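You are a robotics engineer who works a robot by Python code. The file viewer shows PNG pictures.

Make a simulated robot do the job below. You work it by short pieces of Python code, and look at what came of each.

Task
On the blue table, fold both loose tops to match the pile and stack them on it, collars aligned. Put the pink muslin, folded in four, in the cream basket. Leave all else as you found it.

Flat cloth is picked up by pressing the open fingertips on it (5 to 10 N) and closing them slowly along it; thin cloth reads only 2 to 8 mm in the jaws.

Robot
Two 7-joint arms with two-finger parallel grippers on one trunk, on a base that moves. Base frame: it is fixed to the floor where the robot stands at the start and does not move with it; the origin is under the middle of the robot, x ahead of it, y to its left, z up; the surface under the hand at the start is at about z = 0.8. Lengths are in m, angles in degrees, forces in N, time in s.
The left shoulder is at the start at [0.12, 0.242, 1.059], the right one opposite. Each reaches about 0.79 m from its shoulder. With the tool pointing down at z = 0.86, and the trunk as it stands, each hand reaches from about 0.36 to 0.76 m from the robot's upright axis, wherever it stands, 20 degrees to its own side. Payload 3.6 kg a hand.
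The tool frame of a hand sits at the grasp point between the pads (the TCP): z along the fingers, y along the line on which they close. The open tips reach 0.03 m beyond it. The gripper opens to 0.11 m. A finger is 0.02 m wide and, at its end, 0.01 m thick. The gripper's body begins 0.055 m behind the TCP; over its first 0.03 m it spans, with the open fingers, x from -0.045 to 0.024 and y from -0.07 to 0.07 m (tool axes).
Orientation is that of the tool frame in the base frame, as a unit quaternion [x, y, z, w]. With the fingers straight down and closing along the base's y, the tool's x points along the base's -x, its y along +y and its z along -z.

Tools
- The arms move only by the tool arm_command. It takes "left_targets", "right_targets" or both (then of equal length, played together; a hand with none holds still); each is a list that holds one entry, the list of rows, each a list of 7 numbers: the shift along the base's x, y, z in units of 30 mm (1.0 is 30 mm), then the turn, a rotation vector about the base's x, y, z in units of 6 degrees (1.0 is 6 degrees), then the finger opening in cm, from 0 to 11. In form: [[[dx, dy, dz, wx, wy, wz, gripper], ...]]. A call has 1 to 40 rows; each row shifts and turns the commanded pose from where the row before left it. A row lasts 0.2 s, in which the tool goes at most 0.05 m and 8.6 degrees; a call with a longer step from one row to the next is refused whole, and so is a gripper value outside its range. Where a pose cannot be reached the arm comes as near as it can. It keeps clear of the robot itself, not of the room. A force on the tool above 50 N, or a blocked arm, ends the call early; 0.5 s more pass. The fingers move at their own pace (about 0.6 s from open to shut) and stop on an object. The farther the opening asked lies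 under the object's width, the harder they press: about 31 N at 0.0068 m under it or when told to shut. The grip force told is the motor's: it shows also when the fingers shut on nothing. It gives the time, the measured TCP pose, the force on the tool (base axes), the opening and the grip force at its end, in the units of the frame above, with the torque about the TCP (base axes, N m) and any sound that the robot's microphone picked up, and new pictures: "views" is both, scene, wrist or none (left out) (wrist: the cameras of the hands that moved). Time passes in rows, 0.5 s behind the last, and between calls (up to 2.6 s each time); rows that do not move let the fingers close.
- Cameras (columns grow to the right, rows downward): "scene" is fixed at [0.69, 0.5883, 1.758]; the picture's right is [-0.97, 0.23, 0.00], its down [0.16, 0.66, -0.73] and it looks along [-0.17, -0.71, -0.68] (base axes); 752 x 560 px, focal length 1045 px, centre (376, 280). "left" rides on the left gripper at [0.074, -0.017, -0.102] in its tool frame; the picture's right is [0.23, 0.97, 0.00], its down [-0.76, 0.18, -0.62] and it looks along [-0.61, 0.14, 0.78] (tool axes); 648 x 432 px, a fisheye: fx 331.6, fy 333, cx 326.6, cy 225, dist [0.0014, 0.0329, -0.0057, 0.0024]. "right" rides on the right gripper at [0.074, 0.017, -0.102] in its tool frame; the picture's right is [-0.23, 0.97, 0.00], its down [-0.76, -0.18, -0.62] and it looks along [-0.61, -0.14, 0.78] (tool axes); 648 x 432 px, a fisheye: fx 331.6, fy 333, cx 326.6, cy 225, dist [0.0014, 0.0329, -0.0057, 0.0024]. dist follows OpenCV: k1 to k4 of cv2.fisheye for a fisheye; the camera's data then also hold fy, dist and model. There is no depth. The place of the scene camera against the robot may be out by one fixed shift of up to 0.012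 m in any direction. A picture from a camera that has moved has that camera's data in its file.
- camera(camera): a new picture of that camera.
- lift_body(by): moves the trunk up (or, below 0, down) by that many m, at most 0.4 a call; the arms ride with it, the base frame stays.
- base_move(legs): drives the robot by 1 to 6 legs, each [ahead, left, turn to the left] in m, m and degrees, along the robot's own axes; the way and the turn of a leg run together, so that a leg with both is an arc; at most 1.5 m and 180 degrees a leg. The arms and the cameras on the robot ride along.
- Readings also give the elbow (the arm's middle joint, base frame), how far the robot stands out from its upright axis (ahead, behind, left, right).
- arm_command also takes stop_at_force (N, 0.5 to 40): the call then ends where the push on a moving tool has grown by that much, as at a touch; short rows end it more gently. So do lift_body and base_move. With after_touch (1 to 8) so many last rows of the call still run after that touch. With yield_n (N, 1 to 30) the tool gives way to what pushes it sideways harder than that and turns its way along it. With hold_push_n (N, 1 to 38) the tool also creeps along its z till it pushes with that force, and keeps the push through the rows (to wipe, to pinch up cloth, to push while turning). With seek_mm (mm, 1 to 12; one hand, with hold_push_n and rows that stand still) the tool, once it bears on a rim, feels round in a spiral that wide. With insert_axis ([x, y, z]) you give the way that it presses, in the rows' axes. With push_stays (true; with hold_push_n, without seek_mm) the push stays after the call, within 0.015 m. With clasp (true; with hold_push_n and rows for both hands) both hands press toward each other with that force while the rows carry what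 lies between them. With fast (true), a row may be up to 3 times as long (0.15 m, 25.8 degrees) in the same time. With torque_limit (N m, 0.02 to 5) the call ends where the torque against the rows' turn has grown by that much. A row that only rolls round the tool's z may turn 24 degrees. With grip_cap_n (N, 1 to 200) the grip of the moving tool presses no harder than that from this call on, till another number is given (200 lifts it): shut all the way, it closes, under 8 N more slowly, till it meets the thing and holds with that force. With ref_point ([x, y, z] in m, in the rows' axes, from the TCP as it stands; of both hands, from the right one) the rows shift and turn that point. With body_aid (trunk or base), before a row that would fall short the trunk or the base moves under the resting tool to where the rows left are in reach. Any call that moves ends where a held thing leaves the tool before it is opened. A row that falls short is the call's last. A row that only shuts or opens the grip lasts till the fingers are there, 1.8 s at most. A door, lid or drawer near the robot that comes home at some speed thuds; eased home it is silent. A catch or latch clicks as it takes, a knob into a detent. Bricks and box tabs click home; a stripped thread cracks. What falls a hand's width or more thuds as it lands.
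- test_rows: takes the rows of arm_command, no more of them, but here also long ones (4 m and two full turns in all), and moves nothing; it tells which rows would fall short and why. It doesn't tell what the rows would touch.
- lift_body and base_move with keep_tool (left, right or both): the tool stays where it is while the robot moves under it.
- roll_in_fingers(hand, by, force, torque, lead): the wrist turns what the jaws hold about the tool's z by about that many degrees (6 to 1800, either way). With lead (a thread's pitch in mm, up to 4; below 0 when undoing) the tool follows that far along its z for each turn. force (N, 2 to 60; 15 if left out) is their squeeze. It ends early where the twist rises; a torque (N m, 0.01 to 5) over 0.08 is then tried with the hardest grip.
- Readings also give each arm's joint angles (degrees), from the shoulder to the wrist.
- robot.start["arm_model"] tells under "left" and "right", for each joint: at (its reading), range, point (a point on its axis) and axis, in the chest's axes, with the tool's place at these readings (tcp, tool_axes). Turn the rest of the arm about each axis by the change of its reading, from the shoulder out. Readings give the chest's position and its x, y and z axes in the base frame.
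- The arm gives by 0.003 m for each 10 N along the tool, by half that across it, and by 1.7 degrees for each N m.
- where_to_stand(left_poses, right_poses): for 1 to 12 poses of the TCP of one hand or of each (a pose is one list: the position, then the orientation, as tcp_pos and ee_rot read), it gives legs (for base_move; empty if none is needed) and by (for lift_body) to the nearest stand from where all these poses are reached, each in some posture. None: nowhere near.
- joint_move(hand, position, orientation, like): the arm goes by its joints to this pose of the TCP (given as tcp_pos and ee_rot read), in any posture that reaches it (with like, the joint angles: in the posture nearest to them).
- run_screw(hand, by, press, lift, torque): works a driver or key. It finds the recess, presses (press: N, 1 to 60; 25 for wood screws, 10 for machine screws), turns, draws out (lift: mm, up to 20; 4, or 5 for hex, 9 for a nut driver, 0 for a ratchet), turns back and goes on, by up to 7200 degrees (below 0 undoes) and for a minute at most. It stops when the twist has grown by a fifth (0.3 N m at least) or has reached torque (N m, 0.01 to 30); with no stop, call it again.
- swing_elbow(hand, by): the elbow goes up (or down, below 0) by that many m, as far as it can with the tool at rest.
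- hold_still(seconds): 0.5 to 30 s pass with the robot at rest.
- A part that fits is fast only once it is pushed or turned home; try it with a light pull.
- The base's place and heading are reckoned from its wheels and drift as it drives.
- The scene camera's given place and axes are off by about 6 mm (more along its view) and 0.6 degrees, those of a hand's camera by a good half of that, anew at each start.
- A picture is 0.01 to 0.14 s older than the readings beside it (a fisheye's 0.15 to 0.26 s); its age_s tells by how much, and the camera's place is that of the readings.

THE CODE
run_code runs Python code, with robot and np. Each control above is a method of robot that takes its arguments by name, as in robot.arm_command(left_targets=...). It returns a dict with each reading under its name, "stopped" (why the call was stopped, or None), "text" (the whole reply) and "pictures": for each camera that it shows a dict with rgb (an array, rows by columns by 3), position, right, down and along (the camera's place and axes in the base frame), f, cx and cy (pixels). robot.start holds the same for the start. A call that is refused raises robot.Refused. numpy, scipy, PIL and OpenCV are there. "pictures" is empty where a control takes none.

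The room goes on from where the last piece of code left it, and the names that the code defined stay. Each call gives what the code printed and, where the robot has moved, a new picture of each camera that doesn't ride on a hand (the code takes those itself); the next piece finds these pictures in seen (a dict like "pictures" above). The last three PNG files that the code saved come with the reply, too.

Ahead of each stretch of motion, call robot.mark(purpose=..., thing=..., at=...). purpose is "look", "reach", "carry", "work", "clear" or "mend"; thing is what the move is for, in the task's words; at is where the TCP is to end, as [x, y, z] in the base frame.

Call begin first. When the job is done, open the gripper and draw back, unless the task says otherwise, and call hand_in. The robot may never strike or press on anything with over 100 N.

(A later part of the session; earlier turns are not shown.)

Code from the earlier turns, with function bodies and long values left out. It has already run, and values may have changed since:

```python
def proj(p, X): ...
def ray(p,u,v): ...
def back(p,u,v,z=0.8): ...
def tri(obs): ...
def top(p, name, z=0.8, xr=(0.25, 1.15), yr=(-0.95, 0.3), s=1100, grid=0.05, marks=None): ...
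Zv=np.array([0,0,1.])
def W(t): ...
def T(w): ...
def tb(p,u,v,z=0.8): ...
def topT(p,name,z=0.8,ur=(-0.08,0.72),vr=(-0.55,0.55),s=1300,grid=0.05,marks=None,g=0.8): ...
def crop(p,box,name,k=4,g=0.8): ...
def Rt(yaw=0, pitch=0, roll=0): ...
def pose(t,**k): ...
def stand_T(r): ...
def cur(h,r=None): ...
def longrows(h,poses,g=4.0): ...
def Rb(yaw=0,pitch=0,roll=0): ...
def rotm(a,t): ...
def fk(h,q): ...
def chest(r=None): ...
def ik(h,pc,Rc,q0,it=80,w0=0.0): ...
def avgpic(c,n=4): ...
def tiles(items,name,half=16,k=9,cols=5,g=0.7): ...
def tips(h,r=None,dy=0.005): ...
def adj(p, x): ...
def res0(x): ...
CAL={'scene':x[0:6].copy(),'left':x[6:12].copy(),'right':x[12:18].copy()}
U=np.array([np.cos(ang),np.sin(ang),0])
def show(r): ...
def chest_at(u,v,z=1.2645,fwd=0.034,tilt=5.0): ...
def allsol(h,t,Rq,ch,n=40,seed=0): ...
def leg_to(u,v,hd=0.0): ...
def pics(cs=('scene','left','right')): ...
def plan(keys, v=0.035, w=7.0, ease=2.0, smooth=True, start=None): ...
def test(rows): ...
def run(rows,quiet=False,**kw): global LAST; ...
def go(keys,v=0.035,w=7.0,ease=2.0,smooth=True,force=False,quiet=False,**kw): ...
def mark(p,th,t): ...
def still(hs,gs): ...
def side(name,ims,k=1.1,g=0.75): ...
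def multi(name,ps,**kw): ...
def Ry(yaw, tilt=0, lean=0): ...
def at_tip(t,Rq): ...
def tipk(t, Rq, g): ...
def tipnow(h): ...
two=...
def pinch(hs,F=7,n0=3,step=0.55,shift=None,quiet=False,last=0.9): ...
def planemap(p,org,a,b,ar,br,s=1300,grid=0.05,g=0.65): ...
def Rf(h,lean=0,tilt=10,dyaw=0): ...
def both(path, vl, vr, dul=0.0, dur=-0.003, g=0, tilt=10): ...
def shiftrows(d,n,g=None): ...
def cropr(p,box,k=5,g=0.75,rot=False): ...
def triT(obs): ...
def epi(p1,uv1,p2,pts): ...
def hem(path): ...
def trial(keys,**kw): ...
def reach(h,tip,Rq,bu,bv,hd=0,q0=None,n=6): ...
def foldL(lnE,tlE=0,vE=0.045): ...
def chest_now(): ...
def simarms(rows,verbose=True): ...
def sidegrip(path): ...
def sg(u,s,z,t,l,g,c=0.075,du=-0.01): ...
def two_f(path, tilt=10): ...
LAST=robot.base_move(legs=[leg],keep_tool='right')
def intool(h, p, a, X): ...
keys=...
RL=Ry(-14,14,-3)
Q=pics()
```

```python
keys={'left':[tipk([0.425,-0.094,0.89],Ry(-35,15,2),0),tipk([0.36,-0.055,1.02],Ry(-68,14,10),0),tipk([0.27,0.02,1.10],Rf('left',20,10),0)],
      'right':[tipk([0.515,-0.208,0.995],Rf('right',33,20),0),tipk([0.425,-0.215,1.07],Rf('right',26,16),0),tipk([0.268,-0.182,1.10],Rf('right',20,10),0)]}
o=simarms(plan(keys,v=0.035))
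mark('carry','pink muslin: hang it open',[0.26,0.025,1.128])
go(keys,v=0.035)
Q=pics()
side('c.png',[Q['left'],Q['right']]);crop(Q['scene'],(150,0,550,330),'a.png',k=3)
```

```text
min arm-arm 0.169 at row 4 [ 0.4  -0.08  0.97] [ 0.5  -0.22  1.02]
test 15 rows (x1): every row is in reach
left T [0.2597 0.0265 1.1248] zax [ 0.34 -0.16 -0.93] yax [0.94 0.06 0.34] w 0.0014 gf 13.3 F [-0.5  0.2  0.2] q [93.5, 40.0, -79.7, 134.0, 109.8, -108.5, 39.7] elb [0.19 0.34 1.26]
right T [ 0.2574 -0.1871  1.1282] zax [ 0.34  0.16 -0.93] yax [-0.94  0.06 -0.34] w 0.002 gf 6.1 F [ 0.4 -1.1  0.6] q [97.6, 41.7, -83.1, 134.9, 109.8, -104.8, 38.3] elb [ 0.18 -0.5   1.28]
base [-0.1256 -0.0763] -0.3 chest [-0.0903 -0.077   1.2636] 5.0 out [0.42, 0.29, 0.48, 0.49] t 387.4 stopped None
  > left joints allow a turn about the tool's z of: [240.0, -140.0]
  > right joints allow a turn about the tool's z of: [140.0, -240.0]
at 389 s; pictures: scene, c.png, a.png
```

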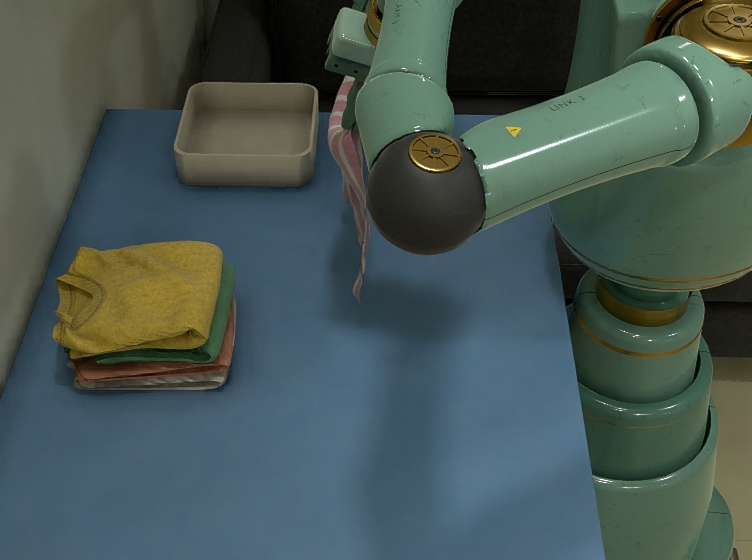

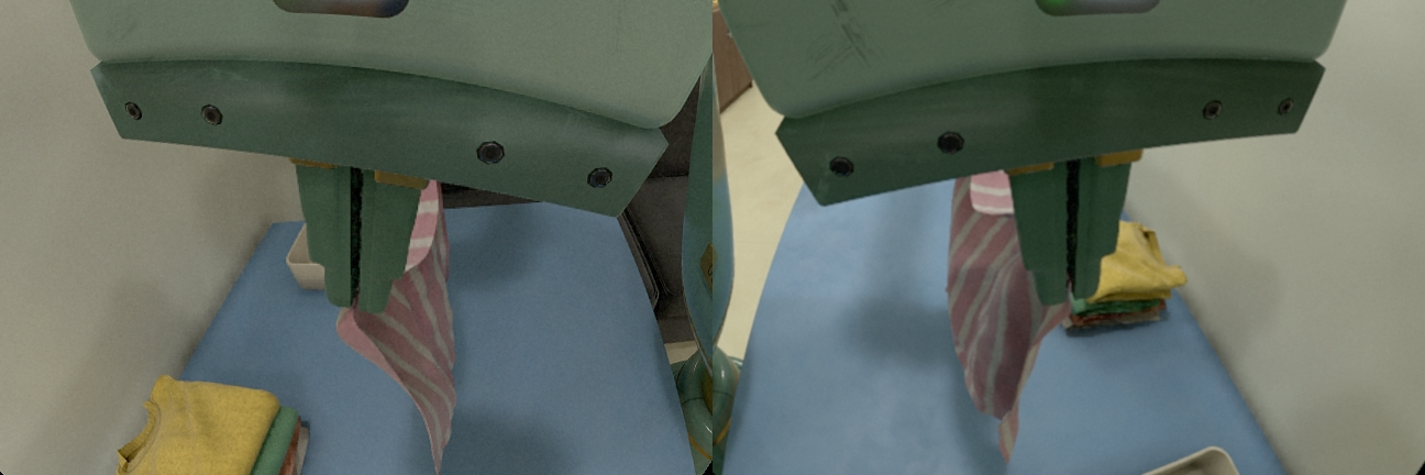

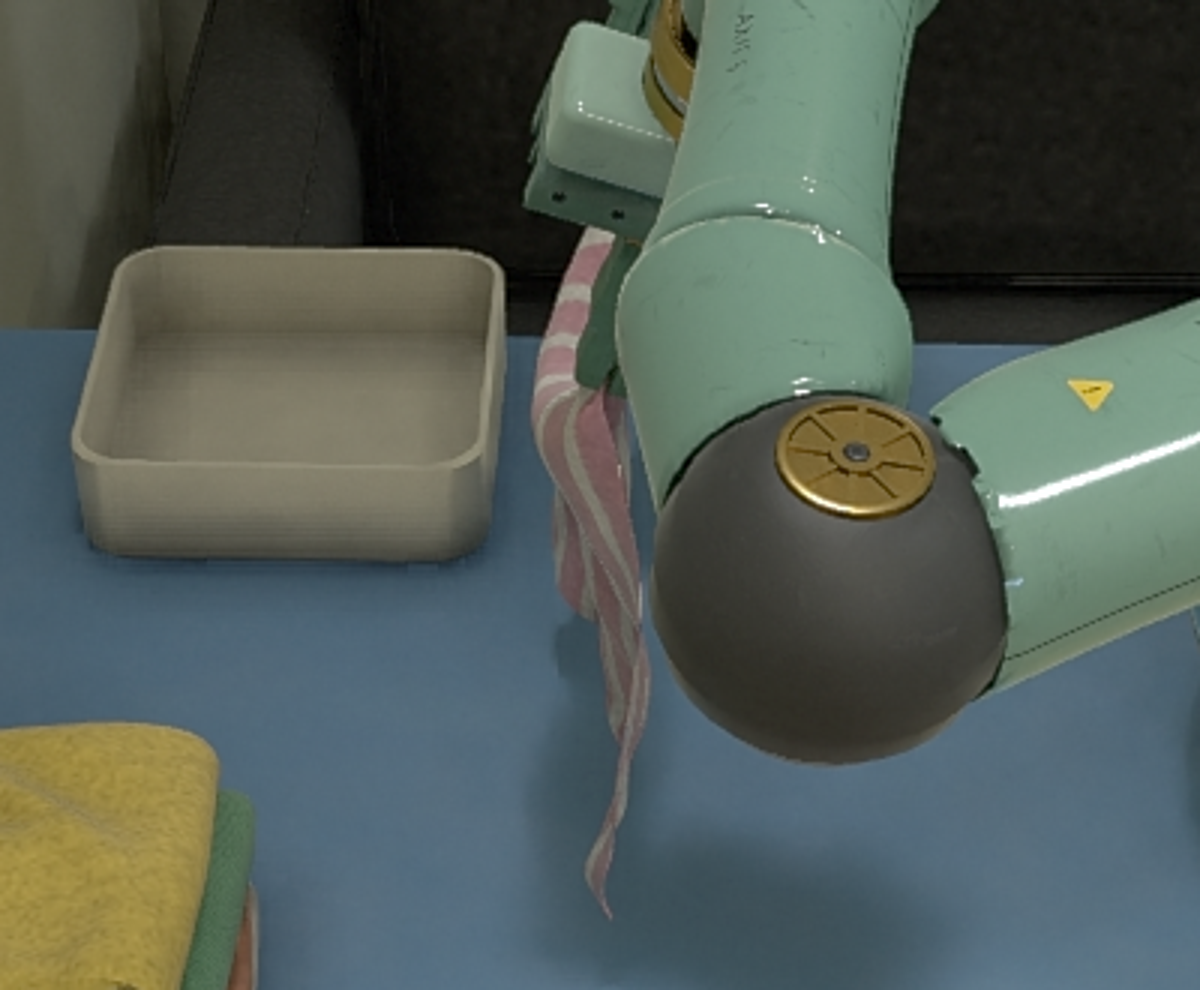

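```python
pl=adj(avgpic('left'),CAL['left']);pr=adj(avgpic('right'),CAL['right']);ps=adj(avgpic('scene'),CAL['scene'])
two('a.png',cropr(pl,(200,0,380,290),k=4,rot=True,g=0.65),cropr(pr,(290,0,470,290),k=4,rot=True,g=0.65))
cropr(ps,(310,60,400,320),k=5).save('b.png')
print(T(ps['position']),T(pl['position']),T(pr['position']),tipnow('left'),tipnow('right'))
```

```text
[0.2239 0.9439 1.7601] [0.2133 0.1111 1.2011] [ 0.2065 -0.277   1.2029] [0.27   0.0217 1.097 ] [ 0.2677 -0.1825  1.1004]
at 390 s; pictures: a.png, b.png
```

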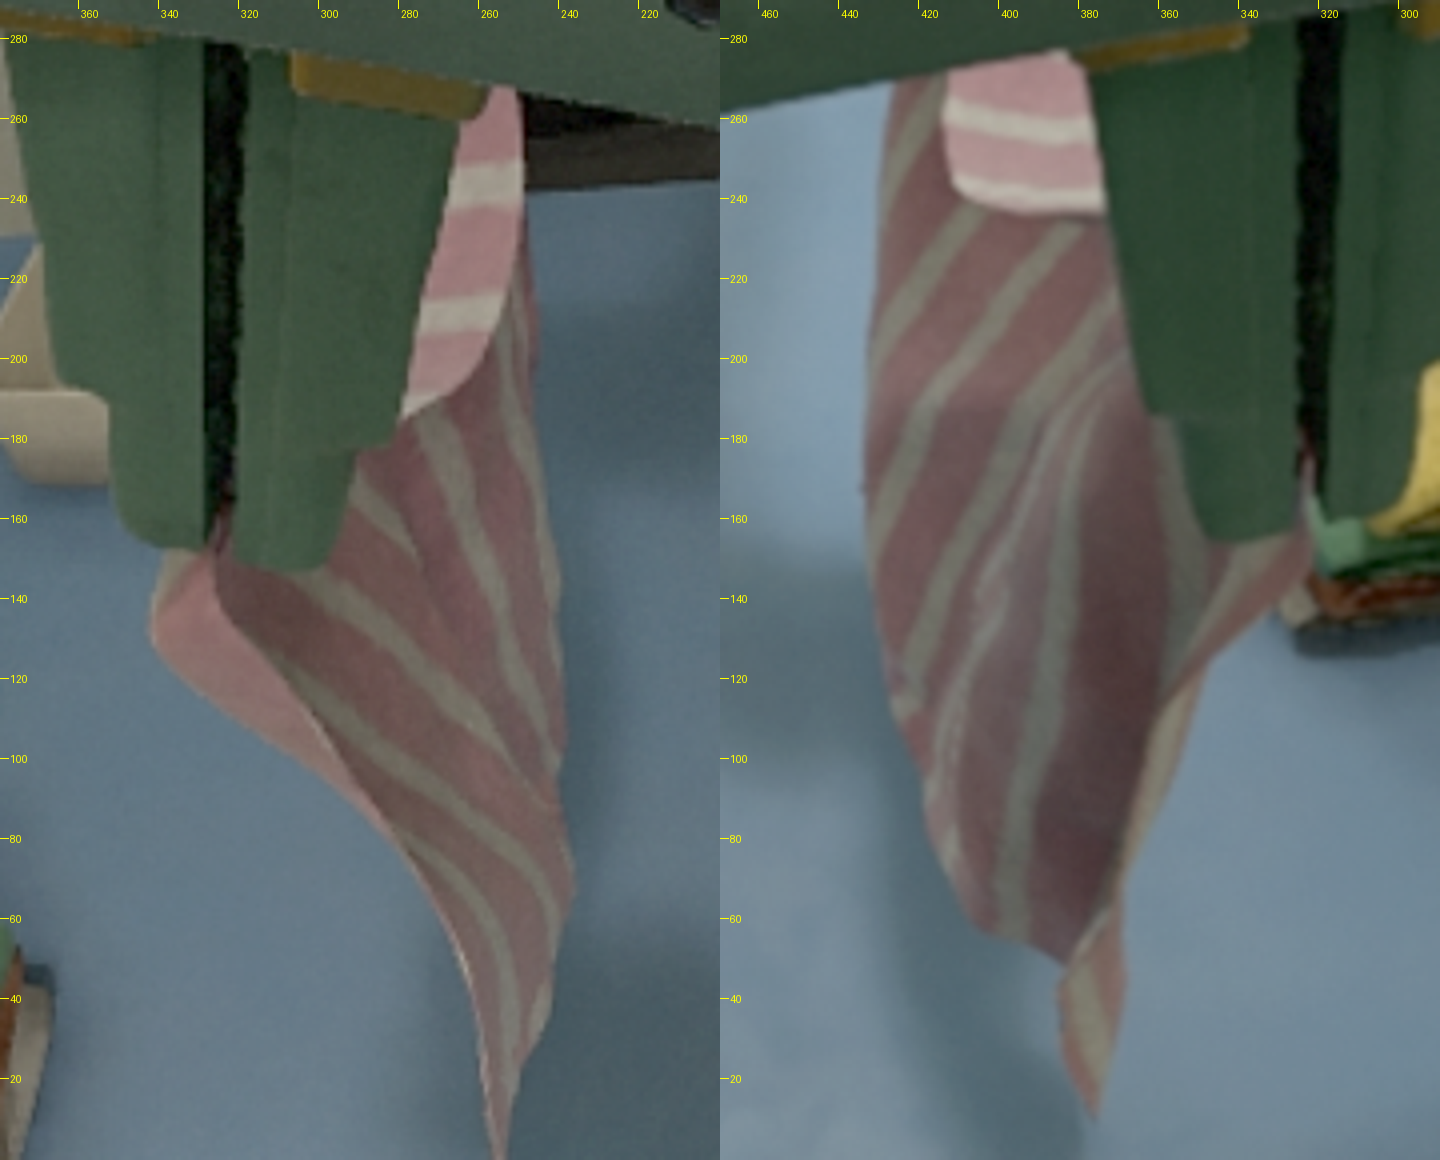

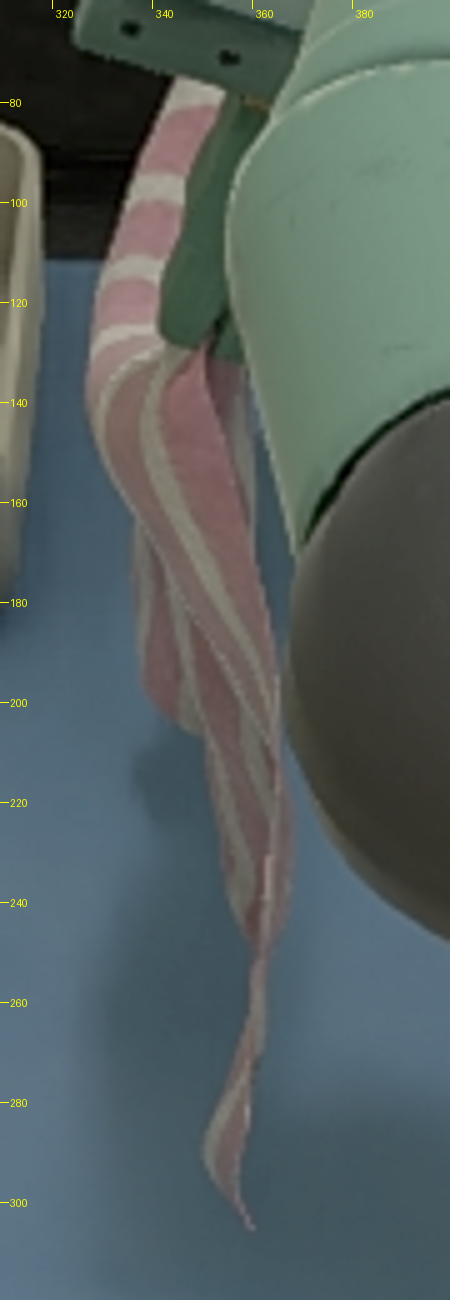

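```python
print('C',triT([(pr,375,9),(ps,338,198)]))
print('D',triT([(pr,434,168),(ps,360,305)]),triT([(pl,255,-2),(ps,360,305)]),triT([(pl,255,-2),(pr,434,168)]))
```

```text
C (array([ 0.298 , -0.1896,  0.8318]), [array([-4.4,  0.5]), array([3.4, 0.8])])
D (array([0.2573, 0.0338, 0.8456]), [array([-4.7,  0.1]), array([5.4, 0.6])]) (array([0.2662, 0.0389, 0.8525]), [array([-2.5, -0.8]), array([-2.1, -0.5])]) (array([0.2604, 0.0366, 0.8439]), [array([-9.4, -1.1]), array([-6.6,  0.8])])
at 390 s; pictures: none, as the robot has not moved
```

```python
def mus(path,tilt=10):
    # rows: u, centre v, half sep, z, lean
    return {'left':[tipk([u,c+s,z],Rf('left',ln,tilt),0) for u,c,s,z,ln in path],'right':[tipk([u-0.002,c-s,z],Rf('right',ln,tilt),0) for u,c,s,z,ln in path]}
P=[(0.285,-0.075,0.118,1.078,10),(0.25,-0.072,0.12,1.052,0),(0.195,-0.07,0.12,1.008,-8),(0.15,-0.07,0.12,0.965,-12),(0.128,-0.07,0.12,0.938,-12)]
mark('work','pink muslin: lay lower half flat',[0.134,0.055,0.966])
go(mus(P),v=[0.012,0.02,0.022,0.022,0.018])
Q=pics()
side('c.png',[Q['left'],Q['right']]);multi('b.png',[Q['scene'],Q['left'],Q['right']],z=0.803,ur=(0.05,0.40),vr=(-0.26,0.12),s=1400)
```

```text
test 15 rows (x1): every row is in reach
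left T [0.1338 0.0545 0.9675] zax [-0.21 -0.17 -0.96] yax [ 0.98 -0.03 -0.2 ] w 0.0014 gf 13.5 F [-0.2 -0.3  0.1] q [69.2, 47.2, -88.6, 136.1, 107.0, -97.2, 26.3] elb [0.14 0.37 1.16]
right T [ 0.1321 -0.1948  0.9662] zax [-0.21  0.17 -0.96] yax [-0.98 -0.04  0.2 ] w 0.002 gf 6.0 F [-0.2  1.4  1.4] q [73.1, 44.2, -93.2, 135.5, 105.7, -93.5, 27.6] elb [ 0.15 -0.52  1.17]
base [-0.1256 -0.0763] -0.3 chest [-0.0904 -0.0771  1.2637] 5.0 out [0.36, 0.29, 0.51, 0.5] t 393.1 stopped None
  > left joints allow a turn about the tool's z of: [230.0, -150.0]
  > right joints allow a turn about the tool's z of: [150.0, -230.0]
at 393 s; pictures: scene, c.png, b.png
```

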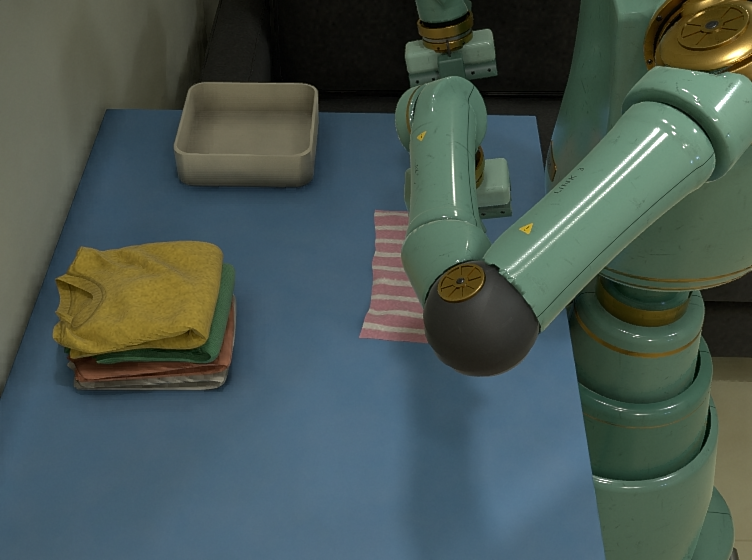

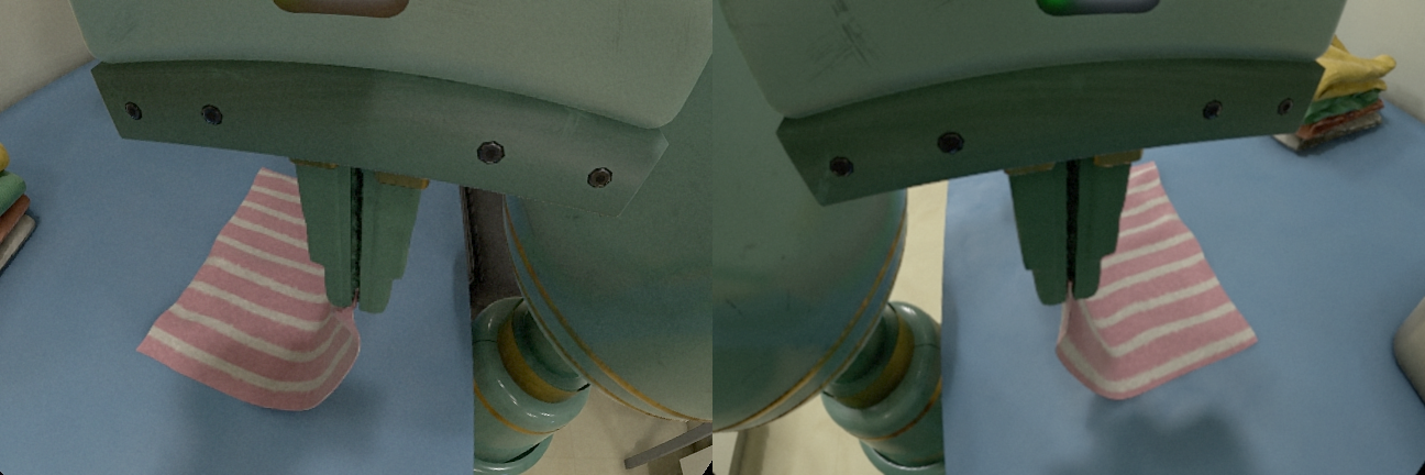

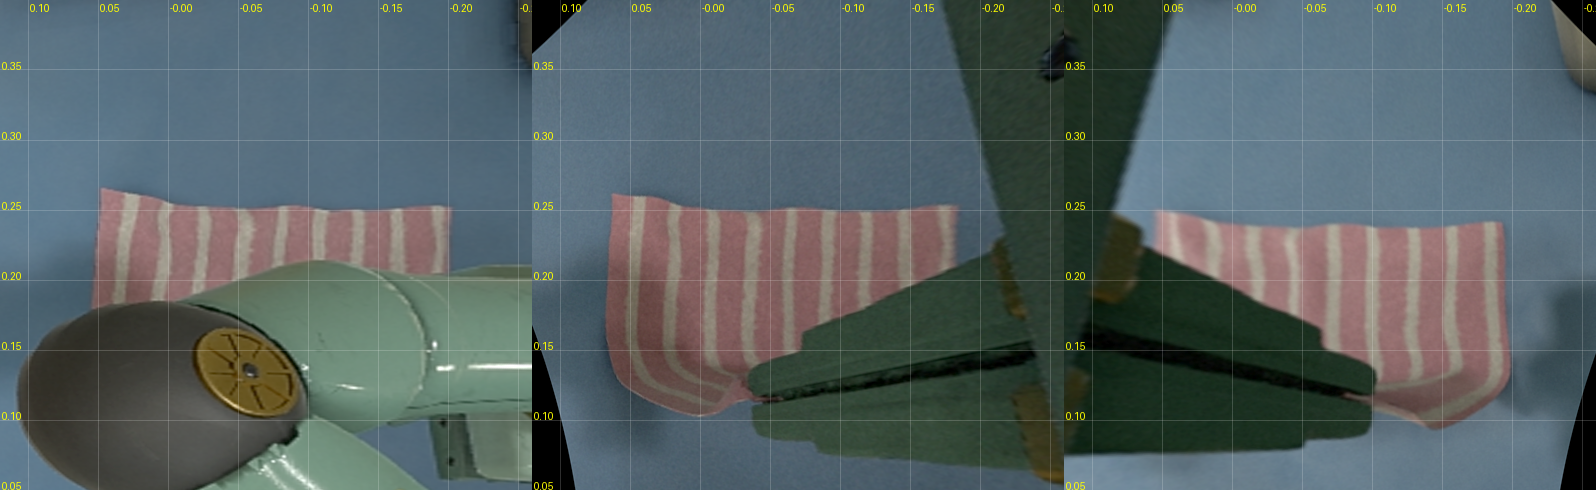

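```python
def mus2(path,tilt=10):
    # rows: uL,uR,vL,vR,z,lean,grip
    return two_f(path,tilt)
P=[(0.170,0.162,0.050,-0.188,0.918,-18,0),(0.208,0.196,0.050,-0.187,0.884,-25,0),(0.232,0.218,0.050,-0.186,0.845,-32,0),(0.243,0.227,0.050,-0.186,0.815,-36,0)]
mark('work','pink muslin: first fold',[0.26,0.054,0.84])
go(mus2(P),v=[0.018,0.02,0.018,0.014])
Q=pics()
side('c.png',[Q['left'],Q['right']]);multi('b.png',[Q['scene'],Q['left'],Q['right']],z=0.803,ur=(0.05,0.32),vr=(-0.24,0.10),s=1600,grid=0.02)
```

```text
test 13 rows (x1): every row is in reach
left T [0.2602 0.0546 0.839 ] zax [-0.59 -0.14 -0.8 ] yax [ 0.81 -0.11 -0.58] w 0.0014 gf 13.3 F [-0.5 -0.   0.1] q [62.3, 24.1, -87.8, 69.5, 132.1, -108.0, -15.9] elb [0.18 0.27 1.1 ]
right T [ 0.245  -0.19    0.8394] zax [-0.59  0.15 -0.79] yax [-0.81 -0.1   0.58] w 0.002 gf 6.2 F [0.1 2.4 2.6] q [63.6, 23.9, -91.7, 73.5, 131.9, -102.8, -14.2] elb [ 0.18 -0.42  1.11]
base [-0.1256 -0.0763] -0.3 chest [-0.0903 -0.077   1.2637] 5.0 out [0.55, 0.29, 0.41, 0.41] t 396.3 stopped None
  > left joints allow a turn about the tool's z of: [180.0, -210.0]
  > right joints allow a turn about the tool's z of: [210.0, -190.0]
at 396 s; pictures: scene, c.png, b.png
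```

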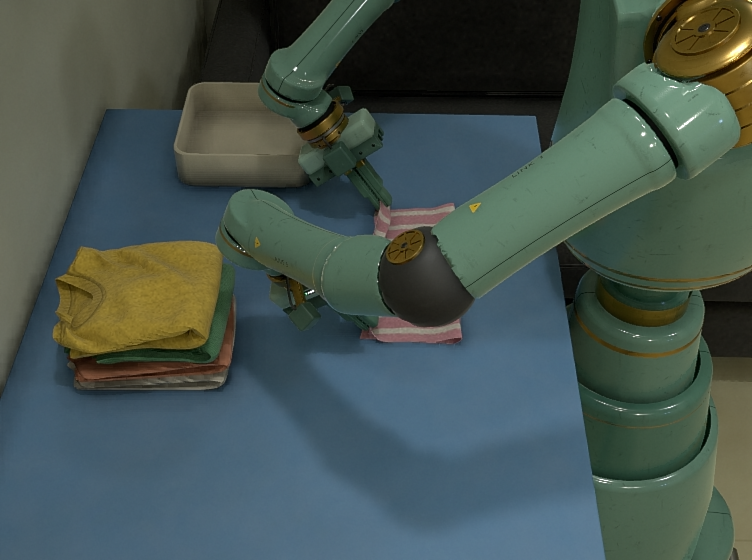

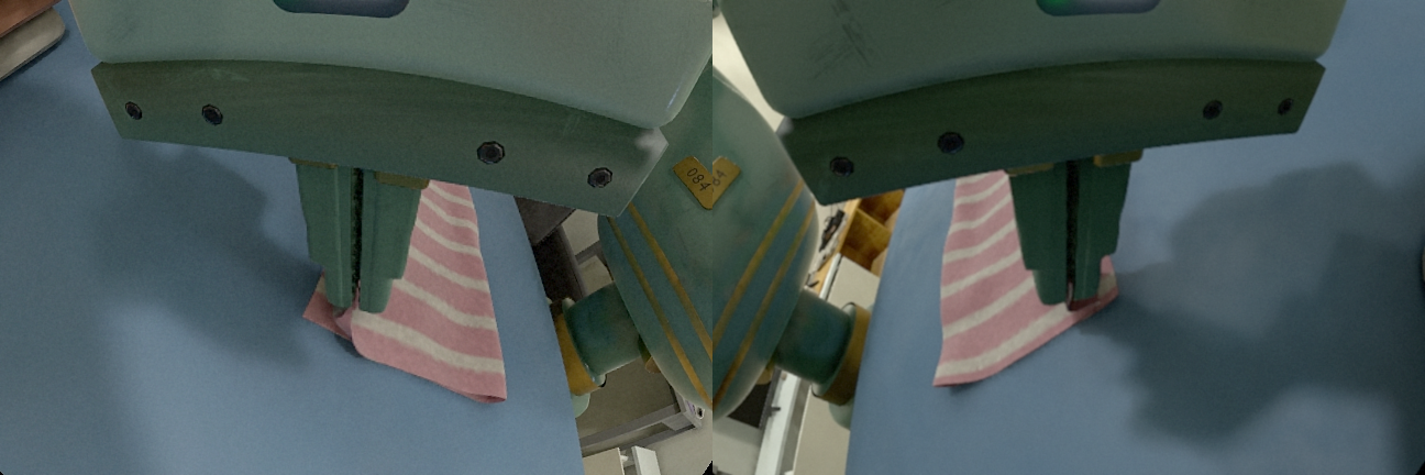

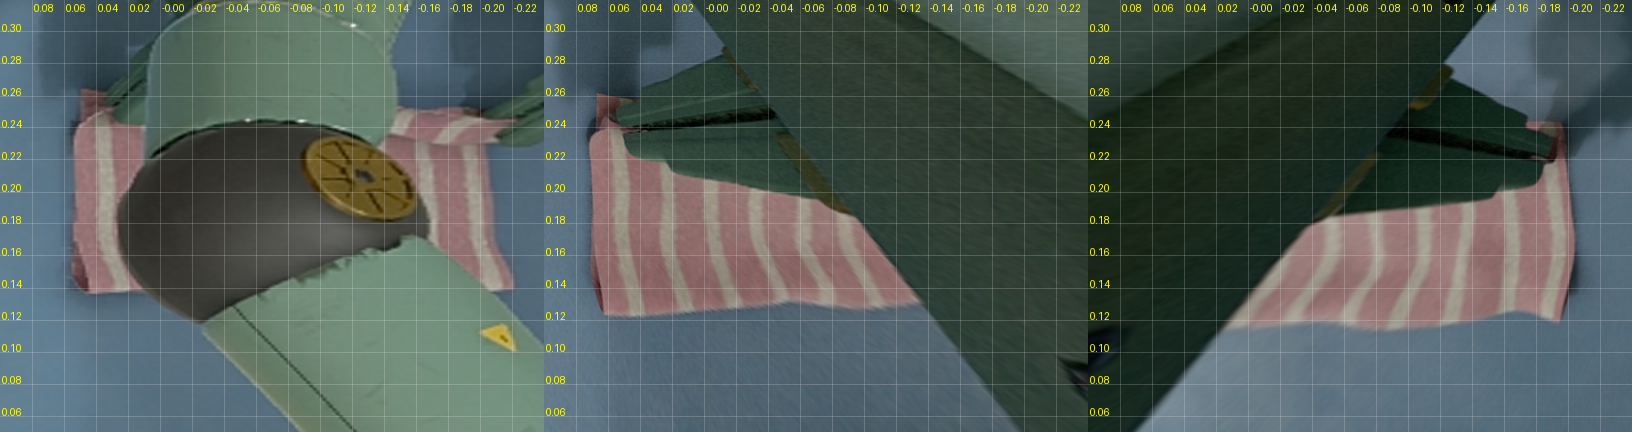

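```python
pl=adj(avgpic('left'),CAL['left']);pr=adj(avgpic('right'),CAL['right']);ps=adj(avgpic('scene'),CAL['scene'])
two('a.png',cropr(pl,(170,50,400,230),k=4,rot=True,g=0.65),cropr(pr,(260,50,460,230),k=4,rot=True,g=0.65))
two('b.png',cropr(ps,(345,300,475,360),k=6),cropr(ps,(355,185,475,245),k=6))
A=planemap(pl,W([0,0.064,0]),U,Zv,(0.10,0.30),(0.78,0.86),s=4000,grid=0.01)
B=planemap(pr,W([0,-0.196,0]),U,Zv,(0.09,0.29),(0.78,0.86),s=4000,grid=0.01)
two('c.png',A,B)
```

```text
at 396 s; pictures: a.png, b.png, c.png
```

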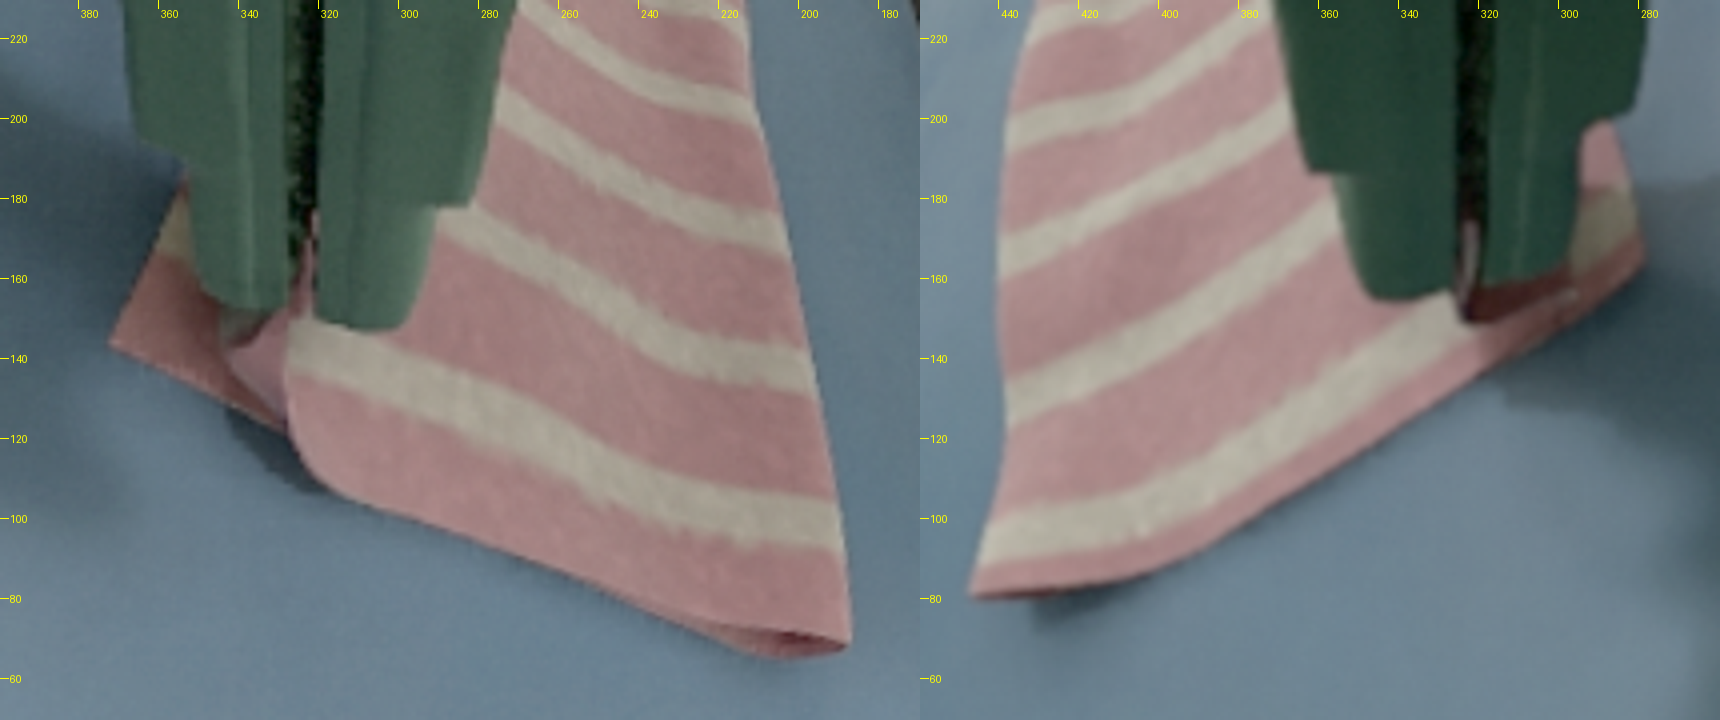

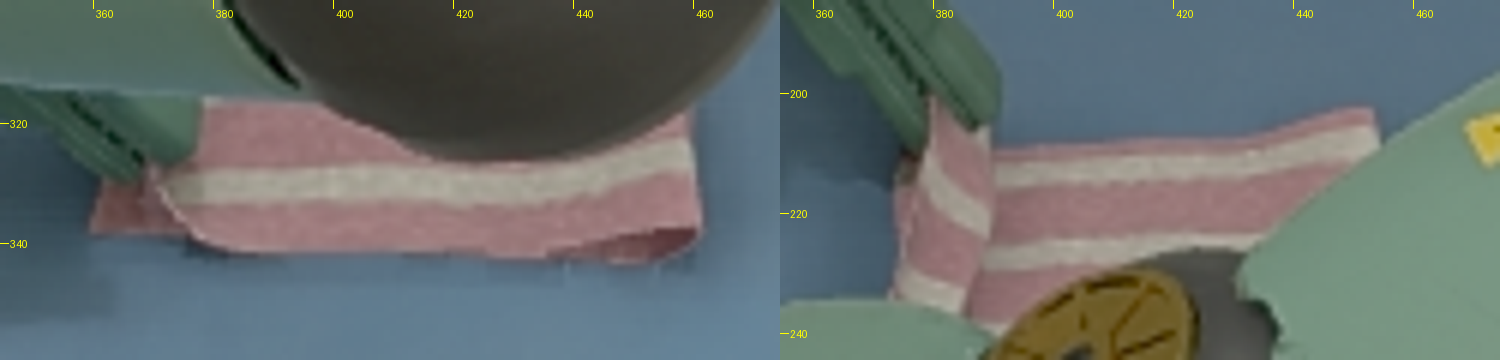

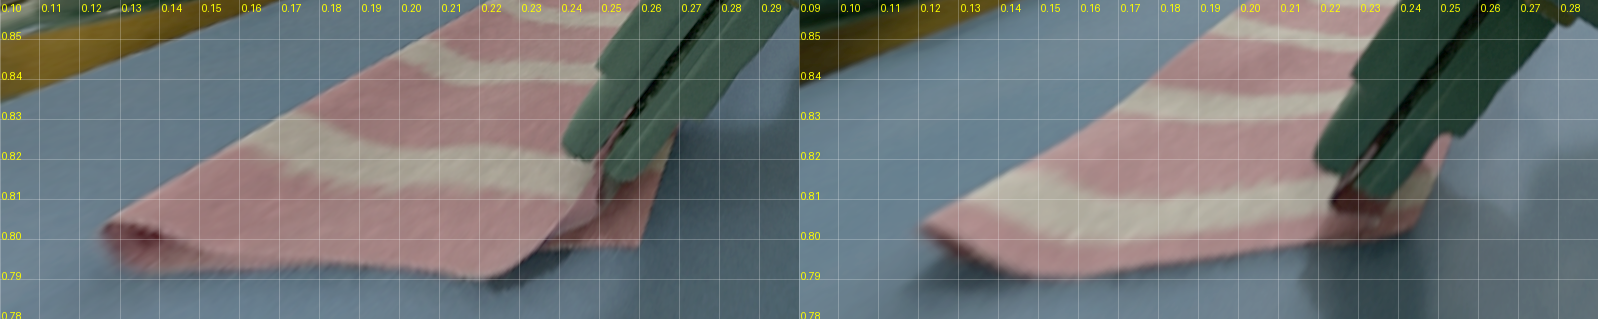

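```python
mark('clear','pink muslin: first fold made',[0.27,0.06,0.90])
P=[(0.252,0.240,0.050,-0.187,0.811,-38,0),(0.256,0.244,0.050,-0.187,0.815,-38,1.3),(0.272,0.260,0.051,-0.188,0.832,-36,1.5),(0.285,0.272,0.054,-0.188,0.872,-20,2.0)]
go(mus2(P),v=[0.008,0.002,0.012,0.025],quiet=True)
Q=pics()
side('c.png',[Q['left'],Q['right']]);multi('b.png',[Q['scene'],Q['left'],Q['right']],z=0.803,ur=(0.05,0.32),vr=(-0.24,0.10),s=1600,grid=0.02)
```

```text
test 11 rows (x1): every row is in reach
at 399 s; pictures: scene, c.png, b.png
```

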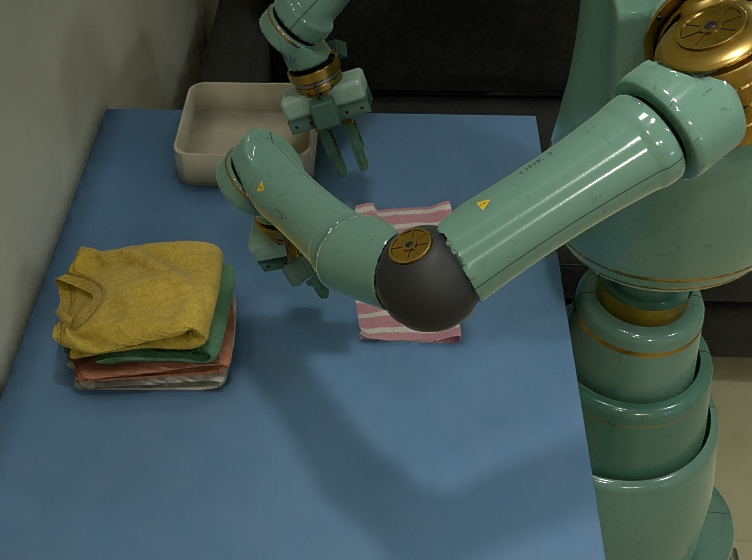

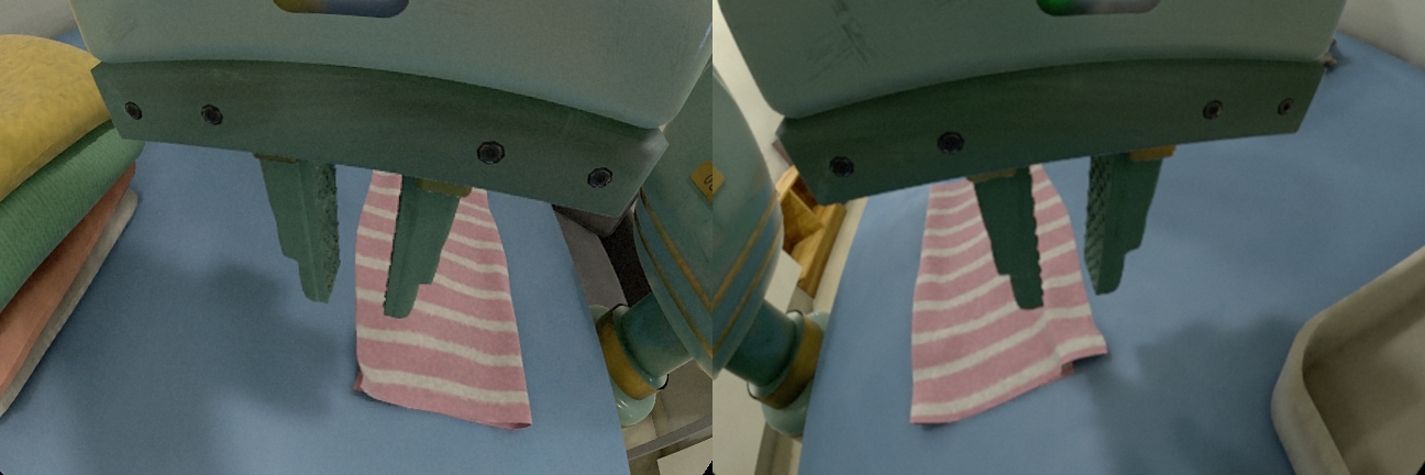

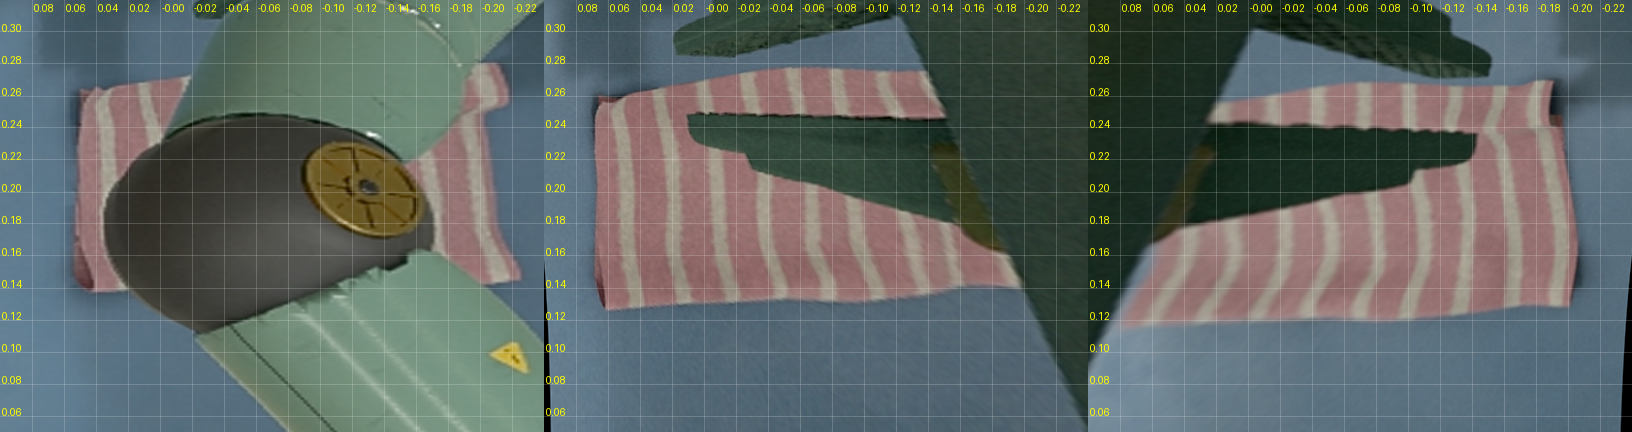

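```python
pl=adj(avgpic('left'),CAL['left']);pr=adj(avgpic('right'),CAL['right']);ps=adj(avgpic('scene'),CAL['scene'])
two('a.png',cropr(pl,(150,20,350,150),k=4,rot=True,g=0.65),cropr(pr,(270,30,480,160),k=4,rot=True,g=0.65))
cropr(ps,(345,295,475,355),k=9).save('b.png')
print([tb(pl,*a,0.803) for a in [(326,76),(318,74),(165,44),(175,42)]])
show(LAST)
for bu in (-0.125,-0.19):
  for bv in (-0.076,-0.04):
    print(bu,bv)
    for tl in (10,20): print('  R near start',tl,reach('right',[0.135,0.046,0.80],Ry(0,tl,0),bu,bv,q0=[40,0,-80,100,80,-110,110]),' end',reach('right',[0.14,-0.19,0.81],Ry(0,tl,15),bu,bv,q0=[40,20,-70,110,80,-110,90])[1])
    print('  L far yaw0',reach('left',[0.245,0.055,0.80],Ry(0,-10,0),bu,bv,q0=[60,20,-88,90,90,-100,100]),reach('left',[0.25,-0.18,0.81],Ry(0,-10,15),bu,bv,q0=[60,-5,-88,70,90,-100,110]))
    print('  L far yaw180',reach('left',[0.245,0.055,0.80],Ry(-180,10,0),bu,bv,q0=[60,20,-88,90,90,-100,-80]),reach('left',[0.25,-0.18,0.81],Ry(-180,10,-15),bu,bv,q0=[60,-5,-88,70,90,-100,-70]))
```

```text
[array([0.2599, 0.067 , 0.803 ]), array([0.2547, 0.0667, 0.803 ]), array([0.128 , 0.0634, 0.803 ]), array([0.139 , 0.0664, 0.803 ])]
left T [0.2958 0.0581 0.8997] zax [-0.34 -0.16 -0.93] yax [ 0.94 -0.06 -0.34] w 0.0206 gf 0.1 F [-0.8  0.2 -0.1] q [68.3, 32.1, -85.0, 87.0, 121.0, -101.1, -7.9] elb [0.18 0.31 1.14]
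right T [ 0.2822 -0.1932  0.8998] zax [-0.34  0.16 -0.93] yax [-0.94 -0.06  0.34] w 0.02 gf 0.1 F [-0.2  1.4  1.7] q [70.5, 31.1, -89.1, 89.7, 120.6, -96.6, -6.0] elb [ 0.19 -0.45  1.14]
base [-0.1256 -0.0763] -0.3 chest [-0.0903 -0.077   1.2636] 5.0 out [0.54, 0.29, 0.45, 0.44] t 399.2 stopped None
  > left joints allow a turn about the tool's z of: [190.0, -210.0]
  > right joints allow a turn about the tool's z of: [210.0, -180.0]
-0.125 -0.076
  R near start 10 (array([  39.,   -8.,  -89.,   89.,   64., -119.,  133.]), np.float64(0.0))  end 0.0001
  R near start 20 (array([  36.,   -9.,  -94.,   91.,   54., -122.,  137.]), np.float64(0.0))  end 0.0
  L far yaw0 (array([ 58.,  31., -86.,  96.,  96., -98.,  96.]), np.float64(0.0001)) (array([  61.,  -23.,  -91.,   34.,   99., -112.,  100.]), np.float64(0.0401))
  L far yaw180 (array([ 58.,  31., -86.,  96.,  96., -98., -84.]), np.float64(0.0001)) (array([  61.,  -23.,  -91.,   34.,   99., -112.,  -80.]), np.float64(0.0401))
-0.125 -0.04
  R near start 10 (array([  39.,   -2.,  -89.,   97.,   65., -121.,  134.]), np.float64(0.0))  end 0.0
  R near start 20 (array([  36.,   -2.,  -93.,   99.,   54., -124.,  138.]), np.float64(0.0))  end 0.0
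  L far yaw0 (array([ 58.,  25., -87.,  93.,  96., -99.,  99.]), np.float64(0.0)) (array([  55.,  -23.,  -71.,   31.,   81., -121.,  101.]), np.float64(0.1882))
  L far yaw180 (array([ 58.,  25., -87.,  93.,  96., -99., -81.]), np.float64(0.0)) (array([  55.,  -23.,  -71.,   31.,   81., -121.,  -79.]), np.float64(0.1882))
-0.19 -0.076
  R near start 10 (array([  43.,   -9.,  -84.,   80.,   64., -112.,  121.]), np.float64(0.0))  end 0.0
  R near start 20 (array([  41.,   -8.,  -89.,   84.,   53., -113.,  126.]), np.float64(0.0001))  end 0.0
  L far yaw0 (array([ 61.,  25., -84.,  79.,  99., -98.,  85.]), np.float64(0.0)) (array([ 66., -23., -70.,   2.,  74., -98.,  73.]), np.float64(0.1324))
  L far yaw180 (array([ 61.,  25., -84.,  79.,  99., -98., -95.]), np.float64(0.0)) (array([  66.,  -23.,  -70.,    2.,   74.,  -98., -107.]), np.float64(0.1325))
-0.19 -0.04
  R near start 10 (array([  43.,   -2.,  -84.,   88.,   65., -114.,  123.]), np.float64(0.0))  end 0.0001
  R near start 20 (array([  41.,   -2.,  -88.,   92.,   54., -115.,  127.]), np.float64(0.0001))  end 0.0
  L far yaw0 (array([ 61.,  19., -84.,  76.,  99., -99.,  87.]), np.float64(0.0)) (array([  65.,  -23.,  -64.,    2.,   69., -102.,   79.]), np.float64(0.1527))
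  L far yaw180 (array([ 61.,  19., -84.,  76.,  99., -99., -93.]), np.float64(0.0)) (array([  65.,  -23.,  -64.,    2.,   69., -102., -101.]), np.float64(0.1528))
at 399 s; pictures: a.png, b.png
```

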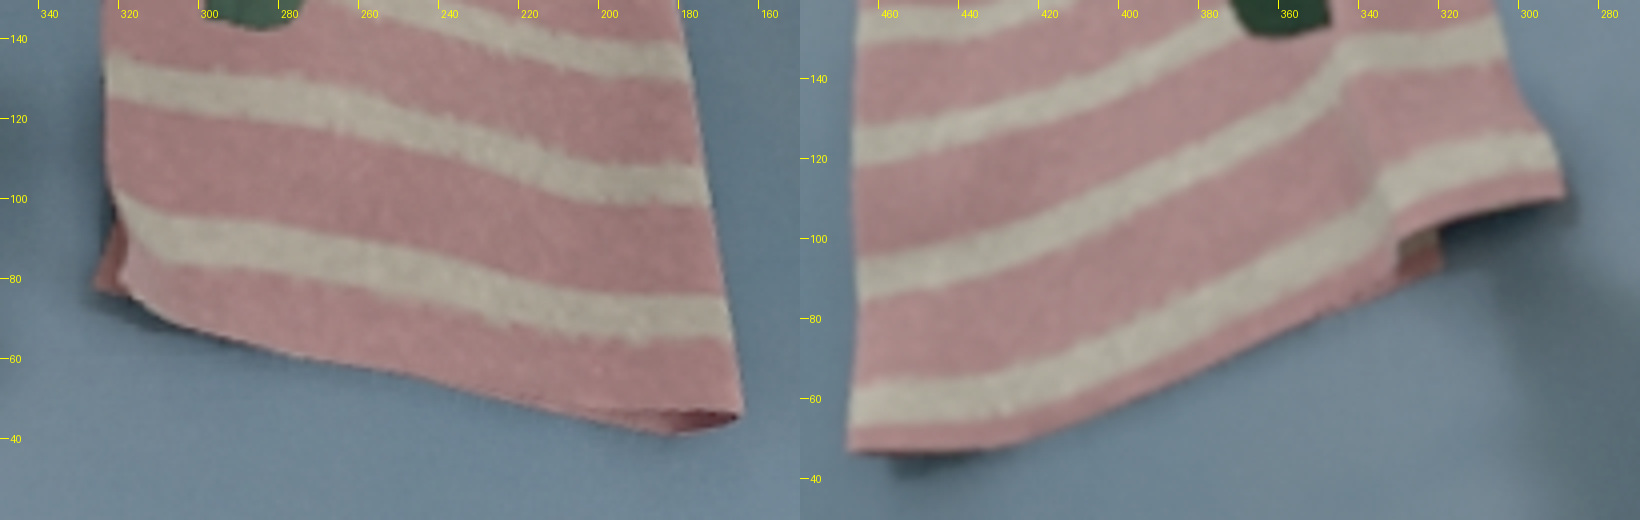

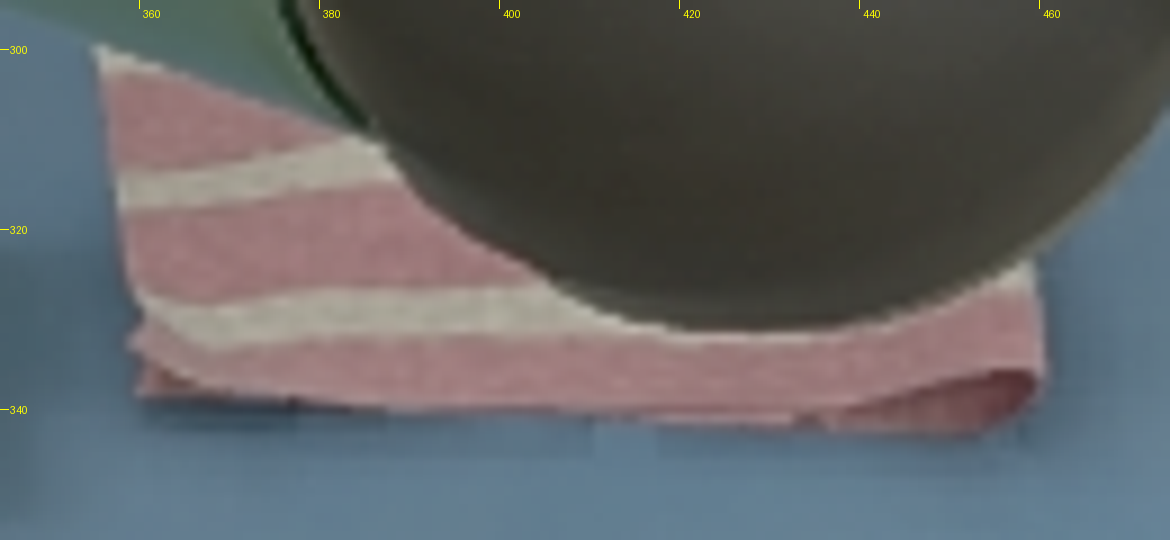

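```python
for bu,bv,hd in [(-0.165,-0.11,0),(-0.165,-0.09,-6),(-0.165,-0.06,-12),(-0.17,-0.02,-20)]:
    print(bu,bv,hd)
    for tl,ln in ((10,0),(20,0)): print('  R near start',tl,reach('right',[0.135,0.046,0.80],Ry(0,tl,ln),bu,bv,hd,q0=[40,0,-80,100,80,-110,110]),' end',reach('right',[0.14,-0.19,0.81],Ry(0,tl,10),bu,bv,hd,q0=[40,20,-70,110,80,-110,90]))
    for ln in (10,0,-10): print('  L far end',ln,reach('left',[0.25,-0.175,0.81],Ry(0,-10,ln),bu,bv,hd,q0=[60,-5,-88,70,90,-100,110]))
```

```text
-0.165 -0.11 0
  R near start 10 (array([  42.,  -15.,  -87.,   75.,   62., -112.,  123.]), np.float64(0.0))  end (array([  28.,   33.,  -69.,  122.,   58., -102.,  104.]), np.float64(0.0))
  R near start 20 (array([  40.,  -15.,  -91.,   78.,   52., -113.,  129.]), np.float64(0.0))  end (array([ 23.,  34., -71., 125.,  41., -98., 104.]), np.float64(0.0))
  L far end 10 (array([  63.,  -16.,  -88.,   43.,   99., -108.,   95.]), np.float64(0.0001))
  L far end 0 (array([  61.,   -7.,  -84.,   56.,   97., -101.,   94.]), np.float64(0.0))
  L far end -10 (array([ 58.,   1., -80.,  65.,  94., -93.,  90.]), np.float64(0.0))
-0.165 -0.09 -6
  R near start 10 (array([  41.,  -16.,  -88.,   75.,   62., -111.,  119.]), np.float64(0.0))  end (array([  30.,   31.,  -69.,  119.,   60., -101.,   97.]), np.float64(0.0))
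  R near start 20 (array([  39.,  -15.,  -93.,   79.,   51., -112.,  124.]), np.float64(0.0))  end (array([ 25.,  33., -71., 123.,  44., -96.,  97.]), np.float64(0.0))
  L far end 10 (array([  63.,  -10.,  -87.,   49.,  101., -109.,  101.]), np.float64(0.0))
  L far end 0 (array([  61.,   -2.,  -83.,   61.,   97., -101.,   99.]), np.float64(0.0))
  L far end -10 (array([ 58.,   5., -80.,  70.,  94., -92.,  95.]), np.float64(0.0))
-0.165 -0.06 -12
  R near start 10 (array([  41.,  -15.,  -90.,   78.,   62., -111.,  115.]), np.float64(0.0))  end (array([  31.,   31.,  -68.,  116.,   63., -100.,   89.]), np.float64(0.0002))
  R near start 20 (array([  39.,  -14.,  -94.,   82.,   51., -111.,  120.]), np.float64(0.0002))  end (array([ 26.,  33., -69., 121.,  46., -92.,  88.]), np.float64(0.0001))
  L far end 10 (array([  63.,   -8.,  -86.,   50.,  101., -108.,  105.]), np.float64(0.0))
  L far end 0 (array([  61.,    1.,  -83.,   63.,   97., -100.,  104.]), np.float64(0.0))
  L far end -10 (array([ 58.,   8., -79.,  72.,  93., -90.,  99.]), np.float64(0.0))
-0.17 -0.02 -20
  R near start 10 (array([  41.,  -14.,  -91.,   80.,   62., -110.,  108.]), np.float64(0.0))  end (array([ 34.,  28., -67., 111.,  67., -98.,  77.]), np.float64(0.0001))
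  R near start 20 (array([  39.,  -12.,  -95.,   85.,   50., -108.,  112.]), np.float64(0.0001))  end (array([ 29.,  31., -67., 116.,  52., -89.,  75.]), np.float64(0.0))
  L far end 10 (array([  64.,   -4.,  -84.,   49.,  102., -107.,  108.]), np.float64(0.0))
  L far end 0 (array([ 61.,   5., -81.,  63.,  97., -98., 107.]), np.float64(0.0))
  L far end -10 (array([ 58.,  12., -78.,  72.,  92., -88., 104.]), np.float64(0.0))
at 399 s; pictures: none, as the robot has not moved
```

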